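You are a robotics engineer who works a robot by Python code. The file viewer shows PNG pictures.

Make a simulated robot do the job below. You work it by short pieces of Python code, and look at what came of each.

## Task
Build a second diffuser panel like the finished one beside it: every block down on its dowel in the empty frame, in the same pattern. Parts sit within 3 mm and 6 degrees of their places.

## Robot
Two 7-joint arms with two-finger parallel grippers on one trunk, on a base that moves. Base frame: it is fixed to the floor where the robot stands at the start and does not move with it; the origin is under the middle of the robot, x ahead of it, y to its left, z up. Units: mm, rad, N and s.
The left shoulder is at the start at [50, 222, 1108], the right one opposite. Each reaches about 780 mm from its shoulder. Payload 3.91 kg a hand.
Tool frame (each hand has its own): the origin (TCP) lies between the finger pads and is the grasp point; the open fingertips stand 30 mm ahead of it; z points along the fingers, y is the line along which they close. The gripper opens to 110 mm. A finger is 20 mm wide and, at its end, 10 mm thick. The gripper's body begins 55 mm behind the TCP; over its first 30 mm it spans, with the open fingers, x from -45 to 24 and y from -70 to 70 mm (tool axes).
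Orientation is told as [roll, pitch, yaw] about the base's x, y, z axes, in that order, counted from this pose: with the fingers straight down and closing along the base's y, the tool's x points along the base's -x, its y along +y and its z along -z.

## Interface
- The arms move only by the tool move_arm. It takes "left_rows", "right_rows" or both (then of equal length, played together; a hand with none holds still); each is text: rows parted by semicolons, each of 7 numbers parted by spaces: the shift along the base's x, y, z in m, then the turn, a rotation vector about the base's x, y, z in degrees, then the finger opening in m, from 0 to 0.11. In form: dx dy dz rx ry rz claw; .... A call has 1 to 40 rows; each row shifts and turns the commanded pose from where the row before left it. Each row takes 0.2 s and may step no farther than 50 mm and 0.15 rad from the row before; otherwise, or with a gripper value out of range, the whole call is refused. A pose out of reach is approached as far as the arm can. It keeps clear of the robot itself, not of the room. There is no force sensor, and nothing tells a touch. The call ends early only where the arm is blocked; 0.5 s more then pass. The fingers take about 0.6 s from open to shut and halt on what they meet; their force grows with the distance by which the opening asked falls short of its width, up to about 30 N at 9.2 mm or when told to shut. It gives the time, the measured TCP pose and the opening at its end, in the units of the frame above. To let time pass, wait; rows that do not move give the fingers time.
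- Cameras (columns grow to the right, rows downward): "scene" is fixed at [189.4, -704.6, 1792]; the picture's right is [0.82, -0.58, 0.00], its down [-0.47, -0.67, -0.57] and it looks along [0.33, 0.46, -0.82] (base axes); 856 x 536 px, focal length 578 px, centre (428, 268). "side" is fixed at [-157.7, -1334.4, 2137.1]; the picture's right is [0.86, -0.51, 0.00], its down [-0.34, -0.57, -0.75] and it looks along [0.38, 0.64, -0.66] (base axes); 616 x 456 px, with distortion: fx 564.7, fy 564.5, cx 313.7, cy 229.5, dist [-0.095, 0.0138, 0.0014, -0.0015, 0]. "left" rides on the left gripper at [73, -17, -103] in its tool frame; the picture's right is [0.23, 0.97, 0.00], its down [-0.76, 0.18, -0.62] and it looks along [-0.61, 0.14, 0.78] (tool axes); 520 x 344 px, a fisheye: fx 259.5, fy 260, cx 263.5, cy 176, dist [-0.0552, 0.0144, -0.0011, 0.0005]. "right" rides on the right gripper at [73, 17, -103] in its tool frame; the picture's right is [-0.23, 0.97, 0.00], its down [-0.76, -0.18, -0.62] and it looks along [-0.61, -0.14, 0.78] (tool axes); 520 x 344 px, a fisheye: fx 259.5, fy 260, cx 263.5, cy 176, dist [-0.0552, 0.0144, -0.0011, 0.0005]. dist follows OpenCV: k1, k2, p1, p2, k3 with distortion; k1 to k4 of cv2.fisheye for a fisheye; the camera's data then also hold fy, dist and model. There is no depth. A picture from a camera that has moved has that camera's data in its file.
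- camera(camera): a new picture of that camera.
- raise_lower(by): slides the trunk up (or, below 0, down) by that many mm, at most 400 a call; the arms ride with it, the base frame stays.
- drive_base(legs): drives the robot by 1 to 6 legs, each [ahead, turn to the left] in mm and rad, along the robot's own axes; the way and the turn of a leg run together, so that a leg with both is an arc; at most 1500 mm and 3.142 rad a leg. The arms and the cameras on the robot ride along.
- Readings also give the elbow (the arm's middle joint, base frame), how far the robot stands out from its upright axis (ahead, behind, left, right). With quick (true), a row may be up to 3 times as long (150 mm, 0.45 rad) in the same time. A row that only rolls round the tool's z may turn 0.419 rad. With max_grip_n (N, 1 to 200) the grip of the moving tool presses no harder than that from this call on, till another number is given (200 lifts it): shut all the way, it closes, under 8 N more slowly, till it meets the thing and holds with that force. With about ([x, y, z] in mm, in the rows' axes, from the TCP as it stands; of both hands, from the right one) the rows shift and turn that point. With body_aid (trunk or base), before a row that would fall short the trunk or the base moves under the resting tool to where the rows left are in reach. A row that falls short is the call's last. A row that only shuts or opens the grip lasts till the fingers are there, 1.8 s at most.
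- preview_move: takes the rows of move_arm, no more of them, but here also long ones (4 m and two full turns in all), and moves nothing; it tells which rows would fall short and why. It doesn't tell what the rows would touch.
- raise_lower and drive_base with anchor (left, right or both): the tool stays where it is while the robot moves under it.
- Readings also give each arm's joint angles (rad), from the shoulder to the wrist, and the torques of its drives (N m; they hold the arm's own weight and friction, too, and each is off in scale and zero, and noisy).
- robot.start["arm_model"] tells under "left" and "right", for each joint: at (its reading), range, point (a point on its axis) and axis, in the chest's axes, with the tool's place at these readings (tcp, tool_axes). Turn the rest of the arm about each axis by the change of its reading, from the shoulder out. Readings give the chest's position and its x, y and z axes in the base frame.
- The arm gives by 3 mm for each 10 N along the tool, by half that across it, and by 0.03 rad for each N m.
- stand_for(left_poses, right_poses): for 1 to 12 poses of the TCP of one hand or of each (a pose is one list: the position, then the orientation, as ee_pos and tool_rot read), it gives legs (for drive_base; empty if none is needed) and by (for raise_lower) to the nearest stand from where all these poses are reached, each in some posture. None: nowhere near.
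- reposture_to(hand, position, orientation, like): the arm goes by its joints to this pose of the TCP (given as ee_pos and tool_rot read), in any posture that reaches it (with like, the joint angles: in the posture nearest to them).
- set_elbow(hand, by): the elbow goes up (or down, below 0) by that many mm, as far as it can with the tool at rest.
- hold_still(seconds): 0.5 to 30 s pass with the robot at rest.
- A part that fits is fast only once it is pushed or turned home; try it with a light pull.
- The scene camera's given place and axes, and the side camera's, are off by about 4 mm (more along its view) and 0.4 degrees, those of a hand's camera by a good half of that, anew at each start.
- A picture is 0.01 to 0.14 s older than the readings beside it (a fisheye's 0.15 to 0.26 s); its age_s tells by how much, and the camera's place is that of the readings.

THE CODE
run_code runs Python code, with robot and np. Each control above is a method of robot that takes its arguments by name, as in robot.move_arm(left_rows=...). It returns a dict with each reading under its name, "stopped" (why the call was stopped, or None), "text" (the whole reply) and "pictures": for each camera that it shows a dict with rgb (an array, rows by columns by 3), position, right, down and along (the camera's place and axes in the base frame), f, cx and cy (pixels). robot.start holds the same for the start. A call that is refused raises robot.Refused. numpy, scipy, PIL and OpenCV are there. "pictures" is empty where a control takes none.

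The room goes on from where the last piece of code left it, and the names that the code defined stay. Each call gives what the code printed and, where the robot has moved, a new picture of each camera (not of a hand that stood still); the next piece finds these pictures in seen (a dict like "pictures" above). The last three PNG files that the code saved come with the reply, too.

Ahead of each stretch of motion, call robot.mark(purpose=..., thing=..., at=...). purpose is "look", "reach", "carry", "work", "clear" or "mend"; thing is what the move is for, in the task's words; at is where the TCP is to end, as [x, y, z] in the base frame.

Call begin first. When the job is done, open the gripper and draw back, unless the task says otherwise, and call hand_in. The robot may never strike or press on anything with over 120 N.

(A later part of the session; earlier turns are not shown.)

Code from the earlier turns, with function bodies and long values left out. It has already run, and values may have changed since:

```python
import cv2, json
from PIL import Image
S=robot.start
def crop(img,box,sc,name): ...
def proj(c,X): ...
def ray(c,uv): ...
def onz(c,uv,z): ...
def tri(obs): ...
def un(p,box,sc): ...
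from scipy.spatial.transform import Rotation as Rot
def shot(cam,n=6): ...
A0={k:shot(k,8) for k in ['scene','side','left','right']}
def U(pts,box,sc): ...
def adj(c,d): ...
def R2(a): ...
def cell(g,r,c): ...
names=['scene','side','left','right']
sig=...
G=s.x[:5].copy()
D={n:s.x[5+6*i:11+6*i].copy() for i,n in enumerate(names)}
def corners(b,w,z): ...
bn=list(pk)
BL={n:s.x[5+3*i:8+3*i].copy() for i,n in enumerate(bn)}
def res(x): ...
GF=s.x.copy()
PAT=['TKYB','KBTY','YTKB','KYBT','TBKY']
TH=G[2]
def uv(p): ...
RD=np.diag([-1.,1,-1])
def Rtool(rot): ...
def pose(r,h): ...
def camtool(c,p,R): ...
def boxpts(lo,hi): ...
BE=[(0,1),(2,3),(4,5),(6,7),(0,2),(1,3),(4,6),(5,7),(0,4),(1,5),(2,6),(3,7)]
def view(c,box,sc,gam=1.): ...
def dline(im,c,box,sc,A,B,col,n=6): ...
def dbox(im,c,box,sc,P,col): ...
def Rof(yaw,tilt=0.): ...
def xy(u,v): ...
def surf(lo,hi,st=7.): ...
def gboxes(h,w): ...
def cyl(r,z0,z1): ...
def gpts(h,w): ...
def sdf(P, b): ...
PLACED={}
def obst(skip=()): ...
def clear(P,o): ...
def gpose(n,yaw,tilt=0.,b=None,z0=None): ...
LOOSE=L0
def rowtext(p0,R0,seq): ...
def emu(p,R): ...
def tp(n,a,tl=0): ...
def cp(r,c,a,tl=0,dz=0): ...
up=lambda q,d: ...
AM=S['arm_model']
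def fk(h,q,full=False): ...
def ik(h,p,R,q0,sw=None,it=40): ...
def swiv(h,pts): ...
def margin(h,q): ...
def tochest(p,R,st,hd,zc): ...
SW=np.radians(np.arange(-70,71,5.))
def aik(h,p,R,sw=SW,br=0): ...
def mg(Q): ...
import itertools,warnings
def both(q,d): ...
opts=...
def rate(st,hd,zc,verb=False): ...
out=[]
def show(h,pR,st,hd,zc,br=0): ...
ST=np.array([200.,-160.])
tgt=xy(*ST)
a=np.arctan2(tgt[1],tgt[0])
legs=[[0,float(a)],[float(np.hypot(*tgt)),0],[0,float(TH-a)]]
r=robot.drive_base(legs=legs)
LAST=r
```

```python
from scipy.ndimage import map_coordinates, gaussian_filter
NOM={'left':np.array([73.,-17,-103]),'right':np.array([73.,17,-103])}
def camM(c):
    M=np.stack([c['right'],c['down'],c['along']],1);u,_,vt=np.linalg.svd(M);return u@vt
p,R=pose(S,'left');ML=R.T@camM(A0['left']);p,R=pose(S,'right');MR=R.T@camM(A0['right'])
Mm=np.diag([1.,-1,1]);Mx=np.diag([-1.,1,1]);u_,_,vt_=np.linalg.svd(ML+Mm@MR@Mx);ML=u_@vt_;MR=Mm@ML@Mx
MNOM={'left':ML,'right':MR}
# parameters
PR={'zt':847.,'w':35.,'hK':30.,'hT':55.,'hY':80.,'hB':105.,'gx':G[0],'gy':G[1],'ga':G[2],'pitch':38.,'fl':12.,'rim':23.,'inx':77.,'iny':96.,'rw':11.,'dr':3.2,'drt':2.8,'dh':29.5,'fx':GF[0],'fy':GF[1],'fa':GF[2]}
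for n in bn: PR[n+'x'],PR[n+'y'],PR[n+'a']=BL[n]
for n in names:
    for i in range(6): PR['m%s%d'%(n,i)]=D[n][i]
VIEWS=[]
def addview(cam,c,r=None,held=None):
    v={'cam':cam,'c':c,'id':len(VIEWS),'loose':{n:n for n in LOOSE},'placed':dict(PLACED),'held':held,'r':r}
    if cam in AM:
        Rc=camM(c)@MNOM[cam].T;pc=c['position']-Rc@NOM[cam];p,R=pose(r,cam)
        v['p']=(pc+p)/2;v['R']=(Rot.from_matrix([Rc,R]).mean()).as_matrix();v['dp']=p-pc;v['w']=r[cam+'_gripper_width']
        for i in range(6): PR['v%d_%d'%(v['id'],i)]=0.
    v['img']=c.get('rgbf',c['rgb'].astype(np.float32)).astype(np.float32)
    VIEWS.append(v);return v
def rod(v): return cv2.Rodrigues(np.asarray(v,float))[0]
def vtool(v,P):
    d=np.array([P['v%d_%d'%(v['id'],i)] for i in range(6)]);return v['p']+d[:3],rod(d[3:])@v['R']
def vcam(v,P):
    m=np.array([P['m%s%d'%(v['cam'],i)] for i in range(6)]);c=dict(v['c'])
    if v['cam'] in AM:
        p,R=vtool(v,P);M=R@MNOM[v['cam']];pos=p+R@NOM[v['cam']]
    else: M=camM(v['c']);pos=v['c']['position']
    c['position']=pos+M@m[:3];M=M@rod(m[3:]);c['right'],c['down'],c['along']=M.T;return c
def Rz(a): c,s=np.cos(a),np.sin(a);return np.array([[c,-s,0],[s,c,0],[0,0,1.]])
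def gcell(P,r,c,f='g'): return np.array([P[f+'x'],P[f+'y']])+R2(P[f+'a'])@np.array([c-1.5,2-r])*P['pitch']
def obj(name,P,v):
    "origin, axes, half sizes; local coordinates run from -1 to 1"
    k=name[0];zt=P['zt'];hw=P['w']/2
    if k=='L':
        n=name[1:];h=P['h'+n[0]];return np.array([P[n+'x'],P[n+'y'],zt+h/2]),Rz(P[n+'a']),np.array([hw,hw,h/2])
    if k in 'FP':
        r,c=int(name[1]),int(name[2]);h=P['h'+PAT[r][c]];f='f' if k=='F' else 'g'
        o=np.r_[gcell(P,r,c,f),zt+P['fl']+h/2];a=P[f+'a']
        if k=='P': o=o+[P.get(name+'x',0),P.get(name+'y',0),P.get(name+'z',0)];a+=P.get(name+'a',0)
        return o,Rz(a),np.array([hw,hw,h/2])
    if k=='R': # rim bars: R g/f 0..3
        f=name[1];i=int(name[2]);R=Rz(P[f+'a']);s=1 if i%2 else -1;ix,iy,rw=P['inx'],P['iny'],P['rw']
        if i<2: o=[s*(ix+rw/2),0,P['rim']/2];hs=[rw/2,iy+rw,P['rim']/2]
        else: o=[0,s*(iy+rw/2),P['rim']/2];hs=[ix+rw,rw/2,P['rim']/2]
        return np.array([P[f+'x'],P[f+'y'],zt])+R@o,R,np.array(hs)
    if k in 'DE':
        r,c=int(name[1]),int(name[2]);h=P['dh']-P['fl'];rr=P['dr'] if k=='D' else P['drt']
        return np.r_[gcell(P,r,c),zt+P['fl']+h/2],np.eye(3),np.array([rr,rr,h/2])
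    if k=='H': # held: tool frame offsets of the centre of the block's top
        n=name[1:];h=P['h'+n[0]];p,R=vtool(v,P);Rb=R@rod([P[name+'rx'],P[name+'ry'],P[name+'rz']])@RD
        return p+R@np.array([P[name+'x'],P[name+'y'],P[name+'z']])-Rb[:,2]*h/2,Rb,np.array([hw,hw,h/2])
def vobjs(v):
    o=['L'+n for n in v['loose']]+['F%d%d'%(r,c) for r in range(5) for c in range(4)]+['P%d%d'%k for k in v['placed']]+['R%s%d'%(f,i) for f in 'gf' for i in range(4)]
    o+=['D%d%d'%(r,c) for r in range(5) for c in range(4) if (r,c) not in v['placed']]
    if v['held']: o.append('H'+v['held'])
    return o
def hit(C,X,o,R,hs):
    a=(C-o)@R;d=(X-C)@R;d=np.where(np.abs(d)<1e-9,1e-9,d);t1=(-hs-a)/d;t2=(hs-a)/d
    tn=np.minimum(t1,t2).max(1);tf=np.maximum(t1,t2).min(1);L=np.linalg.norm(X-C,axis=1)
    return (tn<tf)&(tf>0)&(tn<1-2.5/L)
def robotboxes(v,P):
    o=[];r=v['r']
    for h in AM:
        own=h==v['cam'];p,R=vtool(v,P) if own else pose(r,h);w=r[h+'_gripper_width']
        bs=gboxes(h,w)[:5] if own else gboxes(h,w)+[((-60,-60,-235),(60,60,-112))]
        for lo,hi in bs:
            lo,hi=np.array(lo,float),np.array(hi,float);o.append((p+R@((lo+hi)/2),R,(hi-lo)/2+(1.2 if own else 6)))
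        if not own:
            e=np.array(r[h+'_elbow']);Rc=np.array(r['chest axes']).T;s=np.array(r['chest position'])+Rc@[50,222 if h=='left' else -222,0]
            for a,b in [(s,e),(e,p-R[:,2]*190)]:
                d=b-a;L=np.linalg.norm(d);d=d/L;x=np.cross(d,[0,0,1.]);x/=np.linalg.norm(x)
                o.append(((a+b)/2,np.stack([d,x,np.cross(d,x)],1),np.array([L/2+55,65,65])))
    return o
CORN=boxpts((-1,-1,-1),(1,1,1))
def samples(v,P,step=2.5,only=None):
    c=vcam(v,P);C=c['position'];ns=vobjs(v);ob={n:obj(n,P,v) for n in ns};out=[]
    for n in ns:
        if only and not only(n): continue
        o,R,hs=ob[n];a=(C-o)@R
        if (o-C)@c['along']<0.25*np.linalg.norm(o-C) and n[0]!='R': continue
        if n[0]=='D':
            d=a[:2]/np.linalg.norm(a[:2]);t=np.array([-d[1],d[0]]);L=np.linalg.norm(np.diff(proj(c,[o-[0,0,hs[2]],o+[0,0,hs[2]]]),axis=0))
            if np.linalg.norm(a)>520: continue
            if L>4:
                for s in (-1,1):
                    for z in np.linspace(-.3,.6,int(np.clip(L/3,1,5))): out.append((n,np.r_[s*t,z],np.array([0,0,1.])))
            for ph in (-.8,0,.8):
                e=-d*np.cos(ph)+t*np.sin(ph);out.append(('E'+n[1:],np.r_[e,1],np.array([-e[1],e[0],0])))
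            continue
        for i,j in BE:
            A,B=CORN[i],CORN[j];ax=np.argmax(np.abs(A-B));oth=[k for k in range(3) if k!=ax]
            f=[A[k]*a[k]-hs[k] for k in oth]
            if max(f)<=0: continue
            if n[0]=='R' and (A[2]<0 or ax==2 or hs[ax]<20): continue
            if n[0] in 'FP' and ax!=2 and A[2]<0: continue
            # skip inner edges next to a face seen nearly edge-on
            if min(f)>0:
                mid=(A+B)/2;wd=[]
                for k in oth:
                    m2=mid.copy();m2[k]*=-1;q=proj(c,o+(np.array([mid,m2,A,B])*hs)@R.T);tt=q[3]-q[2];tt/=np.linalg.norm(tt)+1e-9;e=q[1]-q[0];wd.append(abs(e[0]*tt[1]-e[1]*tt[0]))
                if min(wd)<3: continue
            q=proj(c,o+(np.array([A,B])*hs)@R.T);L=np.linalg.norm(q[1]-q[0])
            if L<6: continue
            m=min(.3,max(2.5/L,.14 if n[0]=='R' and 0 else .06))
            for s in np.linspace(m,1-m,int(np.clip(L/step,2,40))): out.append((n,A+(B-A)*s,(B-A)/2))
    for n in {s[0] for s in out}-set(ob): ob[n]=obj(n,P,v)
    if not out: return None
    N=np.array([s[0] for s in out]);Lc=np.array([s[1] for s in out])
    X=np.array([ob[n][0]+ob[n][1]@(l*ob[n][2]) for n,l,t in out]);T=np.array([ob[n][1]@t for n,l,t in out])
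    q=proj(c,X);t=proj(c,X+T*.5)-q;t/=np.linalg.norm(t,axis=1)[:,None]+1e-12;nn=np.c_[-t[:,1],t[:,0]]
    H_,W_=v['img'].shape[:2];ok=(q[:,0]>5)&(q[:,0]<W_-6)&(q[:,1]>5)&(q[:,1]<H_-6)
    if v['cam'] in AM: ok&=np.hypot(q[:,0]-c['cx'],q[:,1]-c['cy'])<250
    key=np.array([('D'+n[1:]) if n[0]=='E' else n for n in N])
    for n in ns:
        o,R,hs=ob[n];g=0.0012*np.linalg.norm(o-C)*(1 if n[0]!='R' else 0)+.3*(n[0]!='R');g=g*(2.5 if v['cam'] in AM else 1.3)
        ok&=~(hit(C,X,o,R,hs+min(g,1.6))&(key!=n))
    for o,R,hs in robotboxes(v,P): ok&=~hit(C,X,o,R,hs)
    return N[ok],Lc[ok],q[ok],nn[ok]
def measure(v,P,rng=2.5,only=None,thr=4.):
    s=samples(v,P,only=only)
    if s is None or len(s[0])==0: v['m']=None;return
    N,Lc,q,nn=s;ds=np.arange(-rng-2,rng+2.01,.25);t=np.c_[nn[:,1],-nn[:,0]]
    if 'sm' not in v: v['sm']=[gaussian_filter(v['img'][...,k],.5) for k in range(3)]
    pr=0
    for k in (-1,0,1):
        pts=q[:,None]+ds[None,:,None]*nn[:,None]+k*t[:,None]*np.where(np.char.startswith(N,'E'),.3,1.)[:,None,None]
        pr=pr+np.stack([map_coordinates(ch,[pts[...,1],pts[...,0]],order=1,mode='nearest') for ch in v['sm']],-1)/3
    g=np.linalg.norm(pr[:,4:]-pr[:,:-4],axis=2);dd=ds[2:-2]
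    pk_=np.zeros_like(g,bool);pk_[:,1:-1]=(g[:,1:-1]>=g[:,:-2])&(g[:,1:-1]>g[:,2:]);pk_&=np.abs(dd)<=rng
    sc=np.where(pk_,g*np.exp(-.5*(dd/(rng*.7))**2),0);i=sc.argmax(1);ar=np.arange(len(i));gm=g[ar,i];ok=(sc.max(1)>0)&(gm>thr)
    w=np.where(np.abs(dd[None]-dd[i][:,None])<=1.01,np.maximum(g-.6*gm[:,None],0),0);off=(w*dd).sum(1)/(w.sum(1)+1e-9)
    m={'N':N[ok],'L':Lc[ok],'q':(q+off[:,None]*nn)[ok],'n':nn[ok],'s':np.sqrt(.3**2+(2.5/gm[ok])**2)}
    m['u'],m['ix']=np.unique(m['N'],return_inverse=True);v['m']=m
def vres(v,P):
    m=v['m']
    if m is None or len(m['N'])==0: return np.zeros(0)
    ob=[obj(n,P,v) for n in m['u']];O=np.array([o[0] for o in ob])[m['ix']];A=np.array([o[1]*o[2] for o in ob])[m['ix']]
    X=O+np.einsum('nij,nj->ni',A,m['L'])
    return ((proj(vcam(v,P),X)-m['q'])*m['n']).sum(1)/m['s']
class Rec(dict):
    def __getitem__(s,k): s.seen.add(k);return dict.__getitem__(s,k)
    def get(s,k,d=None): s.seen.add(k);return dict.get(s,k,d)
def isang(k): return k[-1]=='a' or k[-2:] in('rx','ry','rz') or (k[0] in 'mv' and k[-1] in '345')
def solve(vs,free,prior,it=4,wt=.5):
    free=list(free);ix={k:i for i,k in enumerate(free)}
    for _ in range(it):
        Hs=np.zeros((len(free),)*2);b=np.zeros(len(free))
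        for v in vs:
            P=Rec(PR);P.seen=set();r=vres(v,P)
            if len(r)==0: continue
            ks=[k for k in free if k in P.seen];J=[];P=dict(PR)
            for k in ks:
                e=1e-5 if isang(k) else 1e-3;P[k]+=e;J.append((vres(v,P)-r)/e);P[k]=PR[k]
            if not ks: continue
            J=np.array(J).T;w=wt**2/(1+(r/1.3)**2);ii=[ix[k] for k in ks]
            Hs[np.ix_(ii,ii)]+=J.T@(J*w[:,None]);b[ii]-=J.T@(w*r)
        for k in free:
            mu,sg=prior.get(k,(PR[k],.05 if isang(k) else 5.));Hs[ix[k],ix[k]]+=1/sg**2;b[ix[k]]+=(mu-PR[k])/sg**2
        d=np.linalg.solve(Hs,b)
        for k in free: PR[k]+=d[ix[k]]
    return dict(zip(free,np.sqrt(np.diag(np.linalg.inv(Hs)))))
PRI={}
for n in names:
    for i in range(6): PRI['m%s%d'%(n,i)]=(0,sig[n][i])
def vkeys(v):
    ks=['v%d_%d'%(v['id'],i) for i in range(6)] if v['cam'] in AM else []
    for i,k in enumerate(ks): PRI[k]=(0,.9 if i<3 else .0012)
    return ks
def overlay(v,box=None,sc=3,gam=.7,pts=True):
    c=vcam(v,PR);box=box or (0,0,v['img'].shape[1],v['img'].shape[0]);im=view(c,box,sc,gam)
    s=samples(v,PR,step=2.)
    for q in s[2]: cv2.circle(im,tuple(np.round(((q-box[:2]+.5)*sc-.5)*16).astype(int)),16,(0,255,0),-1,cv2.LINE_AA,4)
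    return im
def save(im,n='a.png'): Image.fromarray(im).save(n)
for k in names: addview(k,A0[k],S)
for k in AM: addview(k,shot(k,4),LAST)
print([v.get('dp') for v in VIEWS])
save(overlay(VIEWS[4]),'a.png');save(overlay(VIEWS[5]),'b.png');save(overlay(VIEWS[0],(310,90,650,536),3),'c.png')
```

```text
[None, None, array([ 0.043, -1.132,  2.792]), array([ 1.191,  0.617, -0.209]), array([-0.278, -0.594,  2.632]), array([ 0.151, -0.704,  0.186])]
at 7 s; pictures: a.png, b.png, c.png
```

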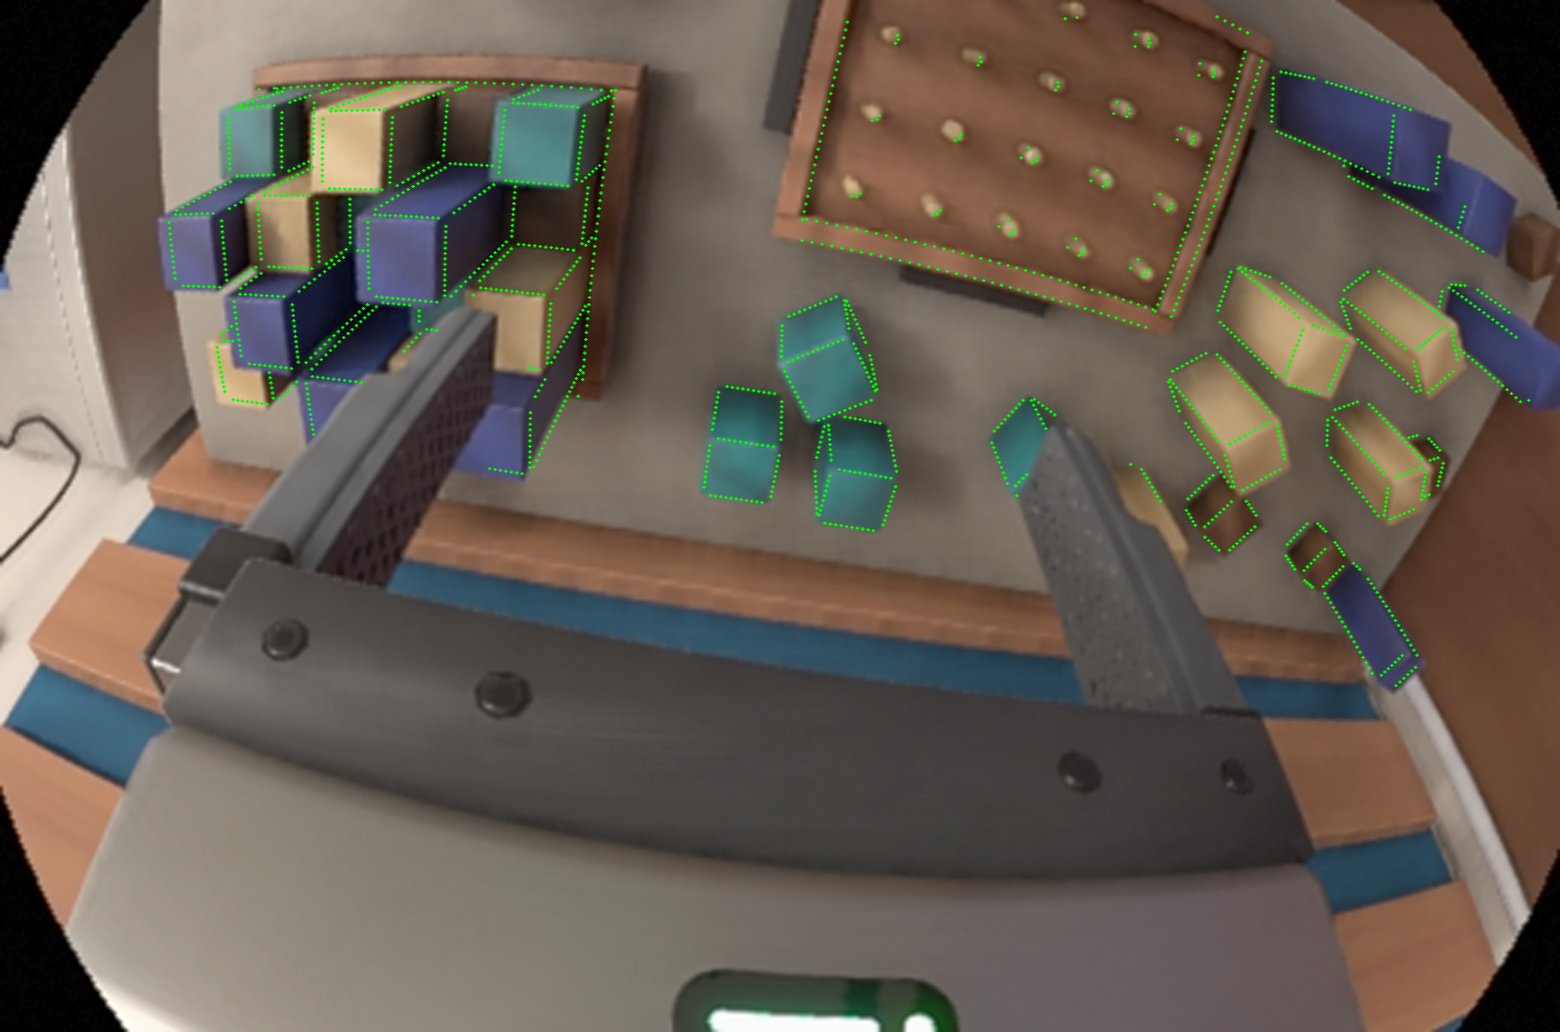

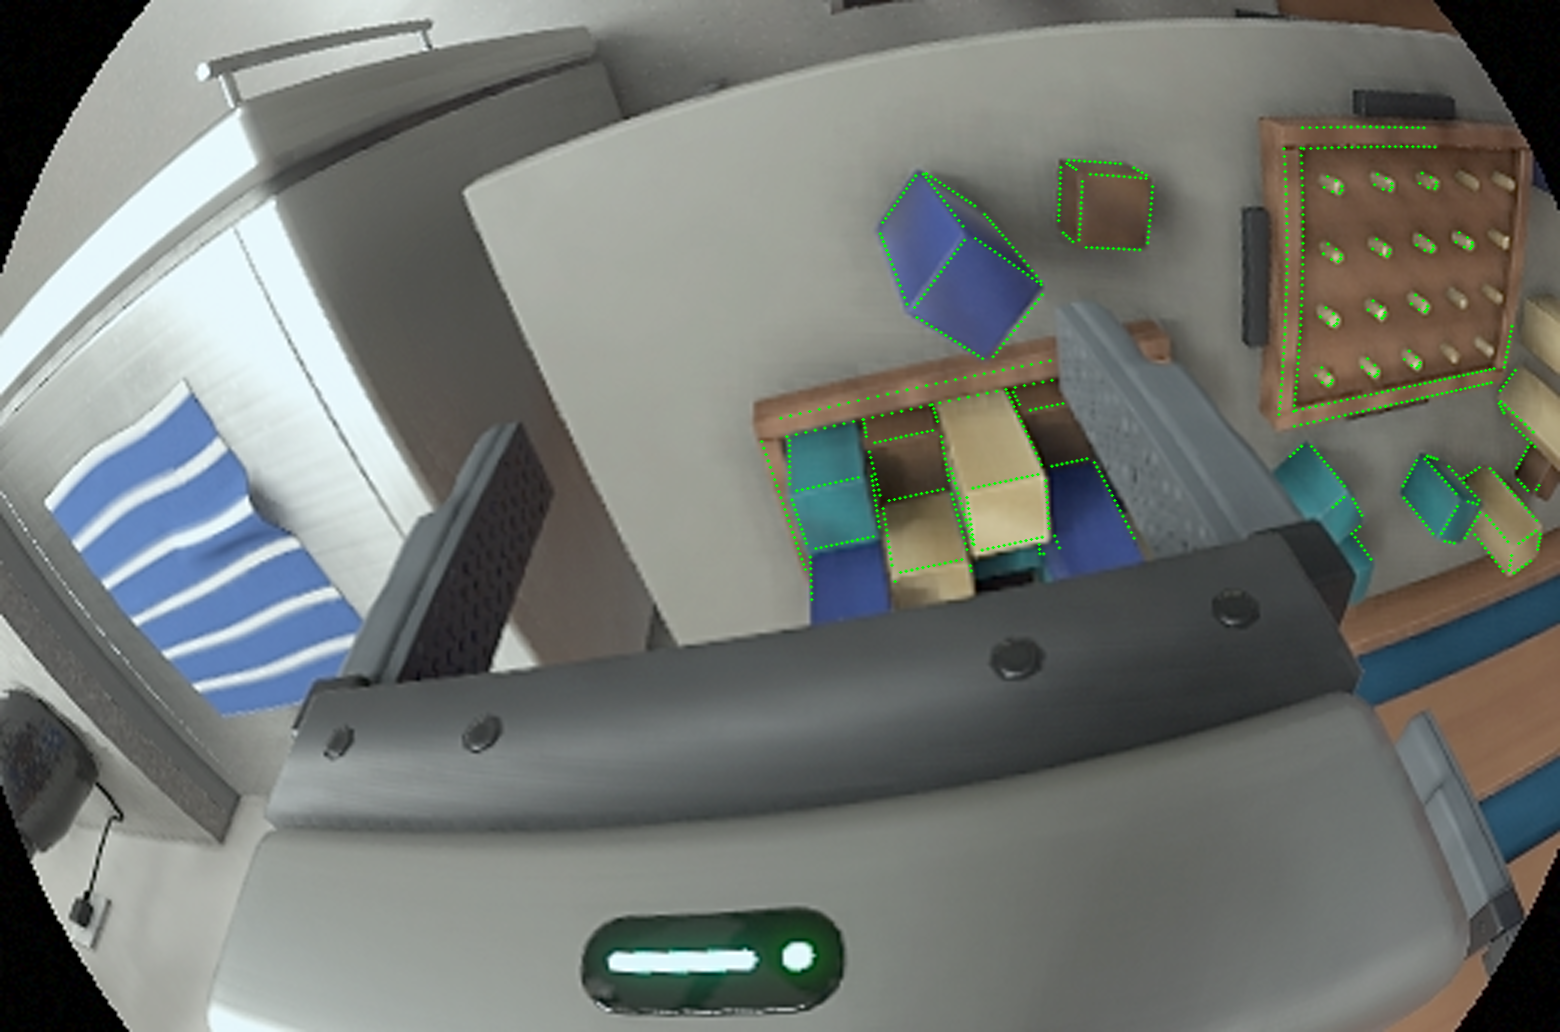

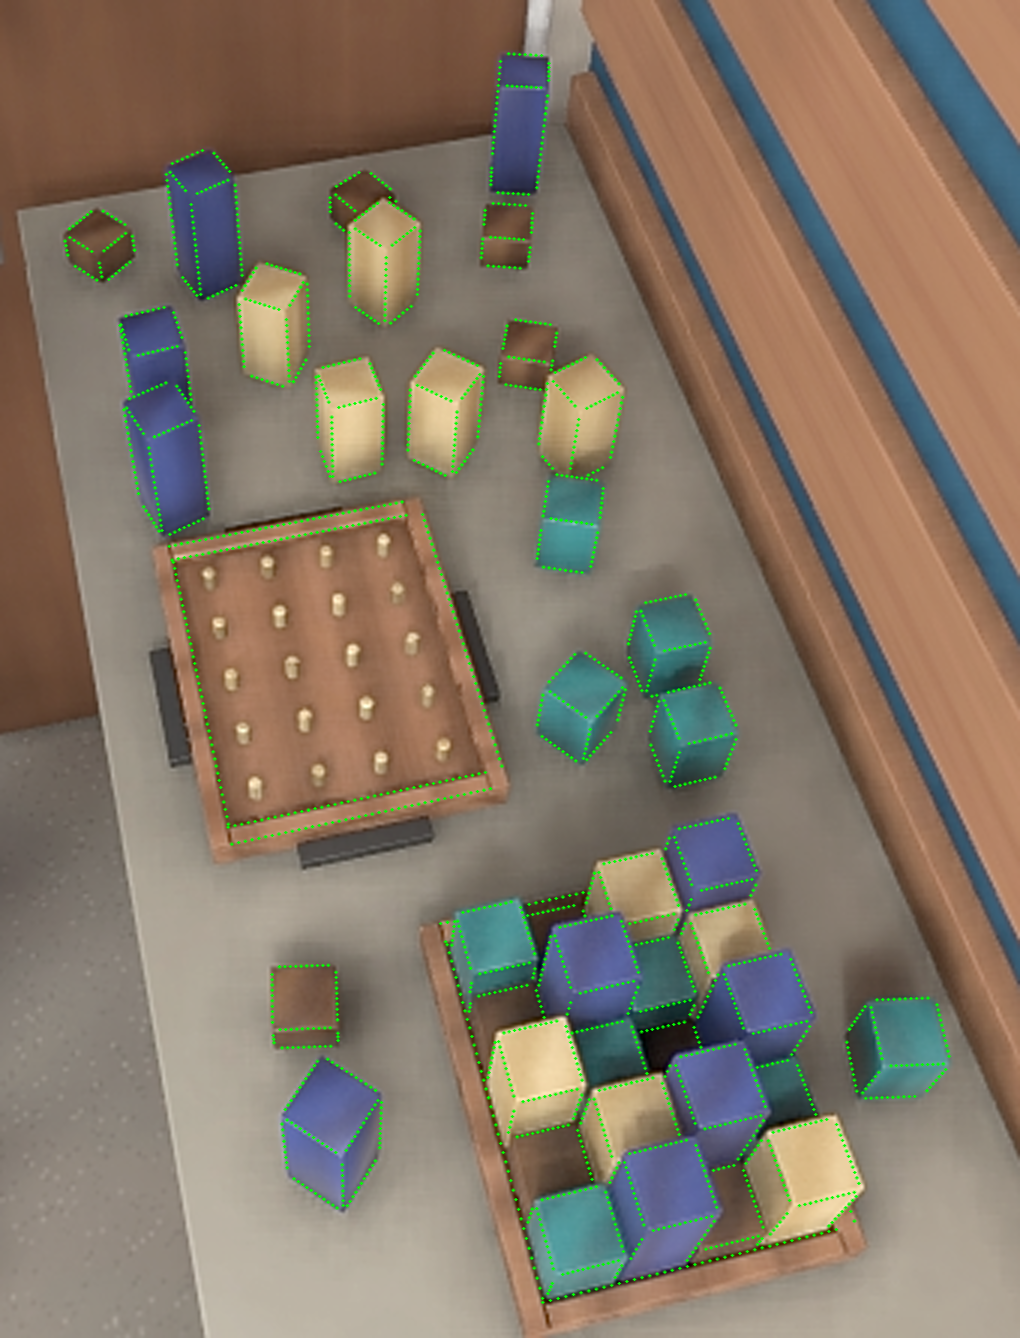

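```python
def toolcam(h,m=np.zeros(6)):
    c=dict(A0[h]);M=MNOM[h];c['position']=NOM[h]+M@m[:3];c['right'],c['down'],c['along']=(M@rod(m[3:])).T;return c
for h,nm,vi in [('left','a.png',4),('right','b.png',5)]:
    c=toolcam(h);c['rgb']=VIEWS[vi]['c']['rgb'];box=(40,85,470,300);im=view(c,box,4,.6)
    for s in (-1,1):
        for A,B in [((10,55,30),(10,55,-45)),((-10,55,30),(-10,55,-45)),((10,55,30),(-10,55,30)),((10,55,30),(10,65,30)),((24,53,-55),(24,53,-75))]:
            dline(im,c,box,4,np.array(A)*[1,s,1],np.array(B)*[1,s,1],(0,255,0),10)
    dline(im,c,box,4,np.array([24,-53,-55]),np.array([24,53,-55]),(0,255,0),30);save(im,nm)
```

```text
at 7 s; pictures: a.png, b.png
```

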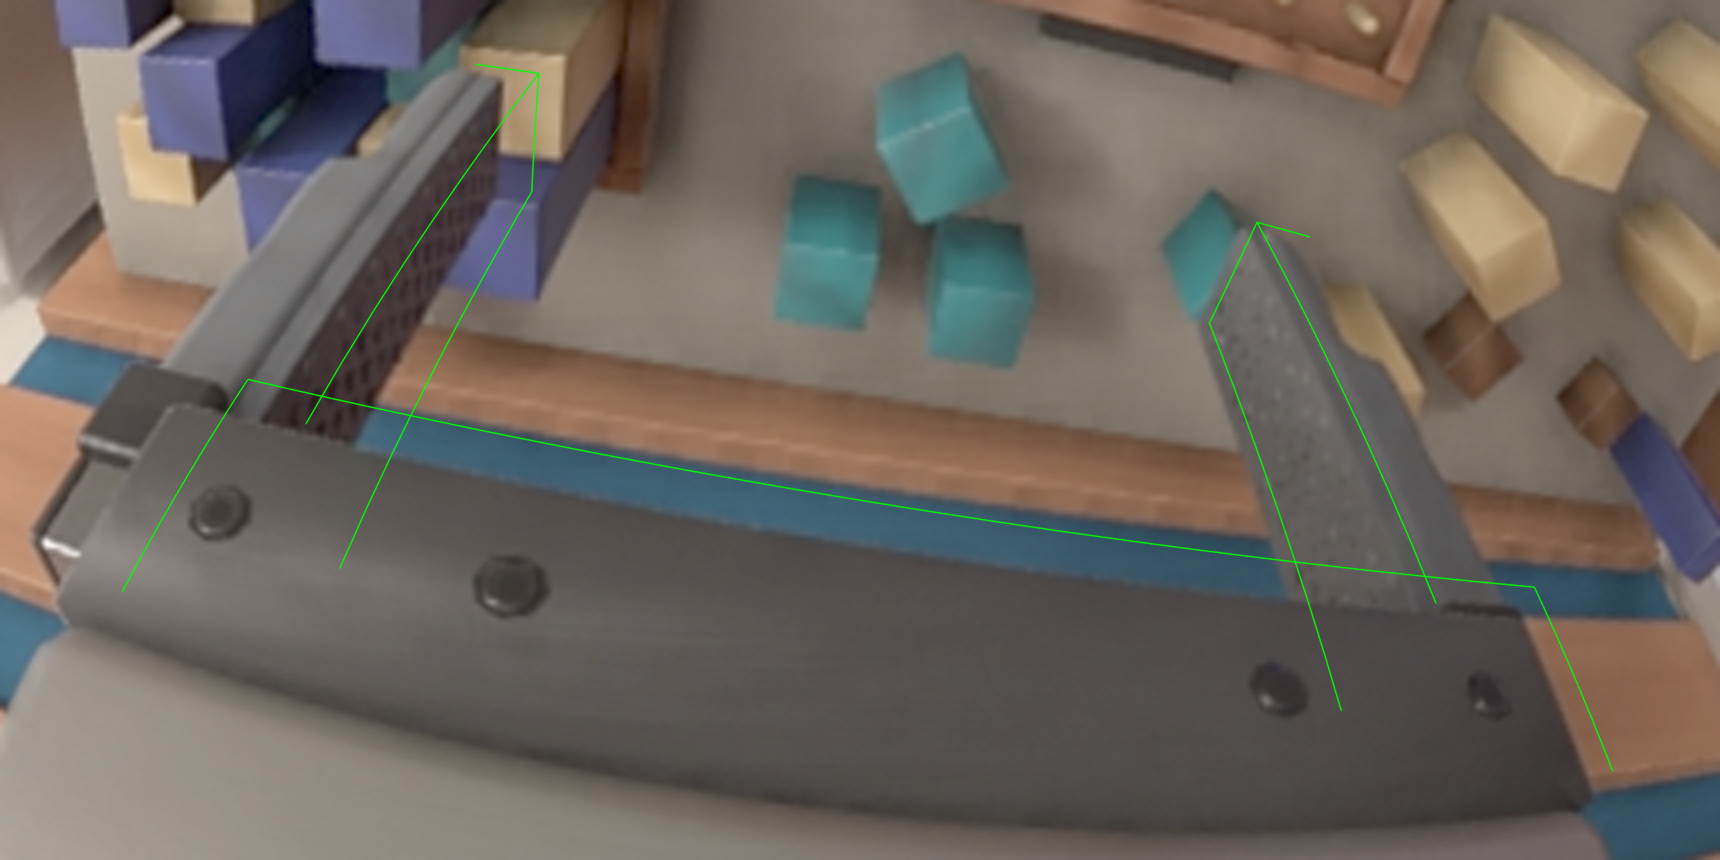

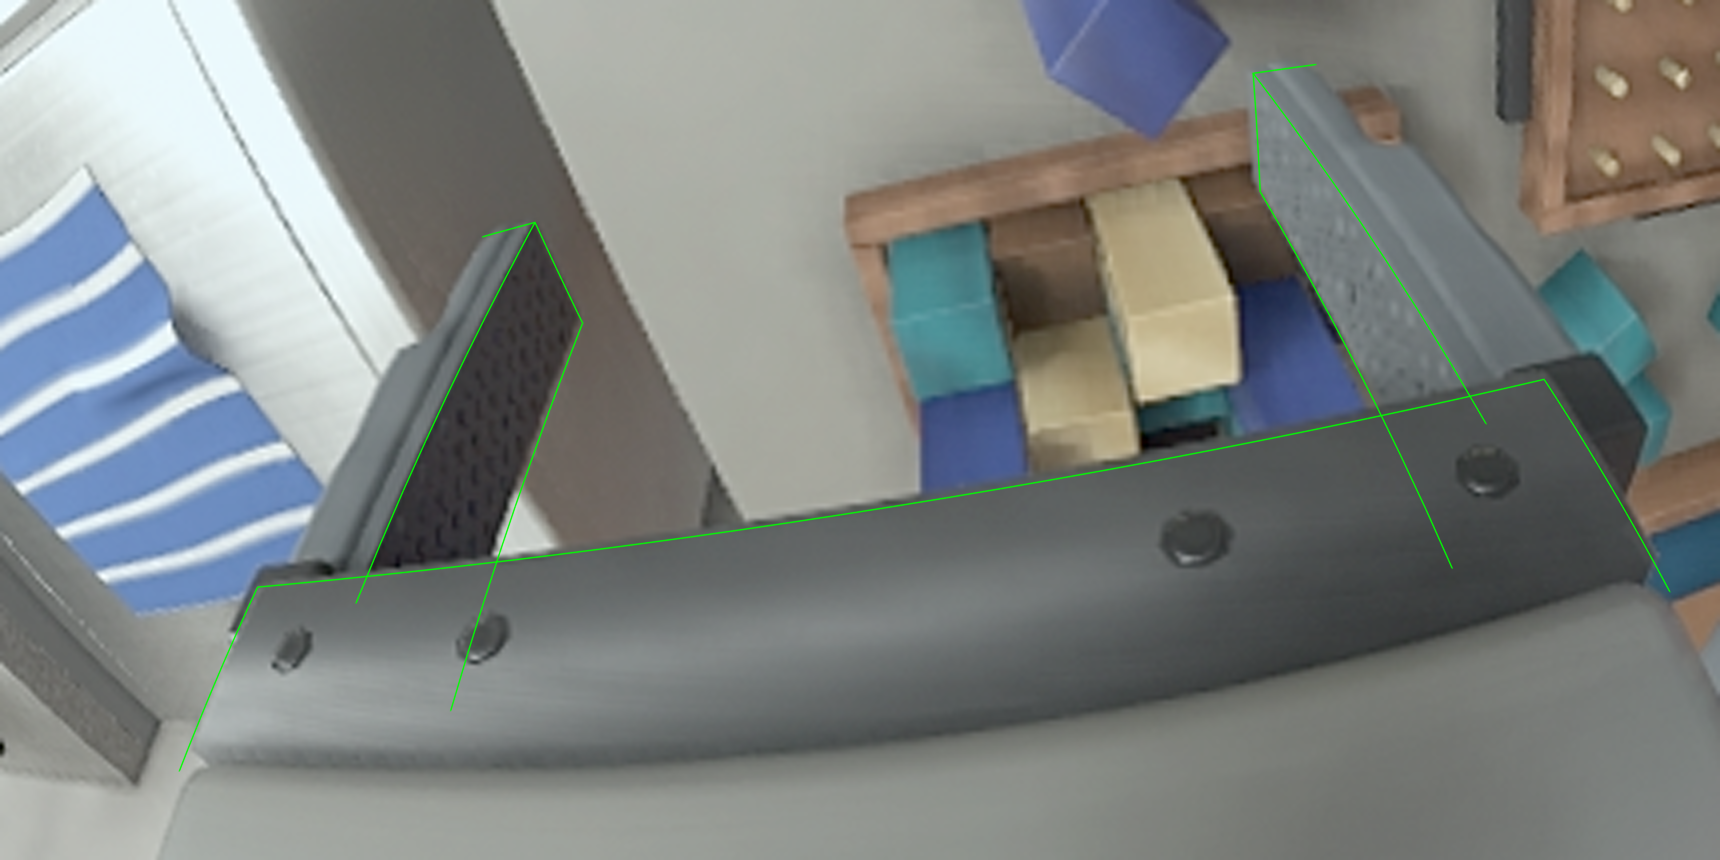

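```python
GIV={'left':np.array([73.1,-16.2,-100.3]),'right':np.array([73.8,17.,-103.])}
def settool(v):
    h=v['cam'];Rc=camM(v['c'])@MNOM[h].T;p,R=pose(v['r'],h);v['R']=R if 0 else Rot.from_matrix([Rc,R]).mean().as_matrix()
    v['giv']=R.T@(v['c']['position']-p);v['grot']=Rot.from_matrix(R.T@Rc).as_rotvec()
    v['p']=(p+v['c']['position']-v['R']@GIV[h])/2
for v in VIEWS[2:]: settool(v);print(v['giv'],v['grot']*1000)
for h in AM:
    m0=MNOM[h].T@(GIV[h]-NOM[h])
    for i in range(3): PRI['m%s%d'%(h,i)]=(m0[i],2.5)
FP={'left':U([(218,512),(510,585),(1279,688),(1487,694),(172,407),(1520,617),(502,82),(497,197),(1243,229),(1196,328)],(40,85),4),
'right':U([(291,649),(483,638),(1195,538),(1487,471),(260,585),(1545,378),(533,224),(581,322),(1252,76),(1254,187)],(40,85),4)}
PR.update(sx=24.5,sz=-62.,sy1=42.,sy2=21.,ry_=53.,rx_=24.,rz_=-55.,tx_=10.,tz_=30.,ty_=55.)
PRI.update(sx=(24.5,.7),rx_=(24,.7),rz_=(-55,.7),tx_=(10,.5),tz_=(30,.7),ty_=(55,.2))
def gres(P):
    X=[(P['sx'],y,P['sz']) for y in (-P['sy1'],-P['sy2'],P['sy2'],P['sy1'])]+[(P['rx_'],s*P['ry_'],P['rz_']) for s in (-1,1)]+[(a*P['tx_'],s*P['ty_'],P['tz_']) for s in (-1,1) for a in (1,-1)]
    o=[]
    for h in AM:
        c=toolcam(h,np.array([P['m%s%d'%(h,i)] for i in range(6)]));o.append(((proj(c,X)-FP[h])/np.array([.2]*4+[.4]*2+[.35]*4)[:,None]).ravel())
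    return np.concatenate(o)
_vres=vres
def vres(v,P): return v['fn'](P) if 'fn' in v else _vres(v,P)
GV={'fn':gres}
GK=['sx','sz','sy1','sy2','ry_','rx_','rz_','tx_','tz_','ty_']
MK=['m%s%d'%(n,i) for n in names for i in range(6)]
solve([GV],GK+[k for k in MK if 'left' in k or 'right' in k],PRI,it=8,wt=1)
print({k:round(PR[k],2) for k in GK},gres(PR))
def mount(h): return np.array([PR['m%s%d'%(h,i)] for i in range(6)])
for h in AM: print(h,toolcam(h,mount(h))['position'],mount(h)[3:]*1000)
```

```text
[  72.932  -15.854 -100.289] [ 0.285  1.054 -0.174]
[  74.303   16.4   -103.126] [ 0.285 -1.054 -0.174]
[  72.766  -16.37  -100.516] [-0.481  2.162  0.373]
[  73.177   17.604 -102.982] [0.038 2.324 0.225]
{'sx': np.float64(24.27), 'sz': np.float64(-63.2), 'sy1': np.float64(44.57), 'sy2': np.float64(24.41), 'ry_': np.float64(53.66), 'rx_': np.float64(23.41), 'rz_': np.float64(-54.81), 'tx_': np.float64(9.6), 'tz_': np.float64(29.75), 'ty_': np.float64(55.09)} [ 1.811  0.344 -0.133 -0.081 -1.48  -0.392  1.603 -0.088 -0.233 -0.249  1.658  3.035 -0.575 -0.749  0.007 -0.261 -0.547  0.884 -0.335  1.2   -0.724  0.198
  0.062 -1.081  0.582  0.05  -0.128  1.924  0.364  0.636 -1.035 -2.263  1.706  0.36   0.077 -0.741 -0.629 -1.234  3.025  0.43 ]
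left [ 72.821 -12.69  -98.623] [-2.132 -1.495  0.242]
right [  73.046   16.943 -103.827] [1.287 0.698 2.512]
at 7 s; pictures: none, as the robot has not moved
```

```python
import time
SK=['zt','w','hK','hT','hY','hB','gx','gy','ga','pitch','fl','rim','inx','iny','rw','dr','drt','dh','fx','fy','fa']
# drop the outer rim width error first
PR['rw']=11.;PR['inx']=77.5;PR['iny']=96.5
for v in VIEWS: vkeys(v)
def fullfit(vs,rngs=(3.5,2.5,1.5),extra=()):
    for rng in rngs:
        for v in vs: measure(v,PR,rng if v['cam'] in AM else min(rng,2.))
        free=SK+GK+MK+[n+s for n in bn for s in 'xya']+[k for v in vs for k in vkeys(v)]+list(extra)
        sd=solve(vs+[GV],free,PRI,it=3)
    return sd
t=time.time();sd=fullfit(VIEWS,(4,3.5,2.5,2,1.5));print(time.time()-t)
def rep(ks,sd): print(', '.join('%s %.3f(%.2f)'%(k,PR[k],sd[k]) for k in ks))
rep(SK,sd)
for h in names: print(h,mount(h)*[1,1,1,1000,1000,1000])
for v in VIEWS: print(v['cam'],len(v['m']['N']),np.median(np.abs(vres(v,PR)*v['m']['s'])),np.array([PR[k] for k in vkeys(v)])*([1,1,1,1000,1000,1000] if v['cam'] in AM else 1))
save(overlay(VIEWS[4]),'a.png');save(overlay(VIEWS[3],(60,90,400,250),4),'b.png');save(overlay(VIEWS[0],(310,90,650,536),3),'c.png')
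```

```text
9.598983764648438
zt 847.443(1.00), w 35.518(0.07), hK 29.328(0.23), hT 53.869(0.21), hY 79.147(0.22), hB 103.888(0.25), gx 485.695(0.57), gy -242.673(0.46), ga -0.379(0.00), pitch 37.974(0.06), fl 16.300(0.21), rim 22.634(0.23), inx 78.450(0.14), iny 97.486(0.16), rw 10.843(0.09), dr 3.385(0.15), drt 2.986(0.25), dh 30.780(0.46), fx 476.505(0.61), fy -550.409(0.63), fa -0.381(0.00)
scene [ 0.114  1.088 -2.122  9.063 -3.043 -5.76 ]
side [-0.706  0.813 -1.476  0.293  0.689  1.687]
left [ 4.145 -2.06   4.174 -1.675 -2.129 -1.621]
right [ 0.157  0.092 -0.738 -1.169 -1.463  3.697]
scene 2026 0.161098048376285 []
side 1030 0.2016345190947973 []
left 833 0.20751394378377322 [-0.205 -0.25  -0.441  0.092  0.465 -0.78 ]
right 470 0.19267808705593054 [-0.554  0.41   0.833  0.709 -0.146 -1.39 ]
left 1610 0.18860631447852783 [ 0.082 -0.293 -0.716 -1.488 -0.183  1.05 ]
right 799 0.21242046138965912 [ 0.833  0.278  0.346 -0.783  0.297  0.657]
at 7 s; pictures: a.png, b.png, c.png
```

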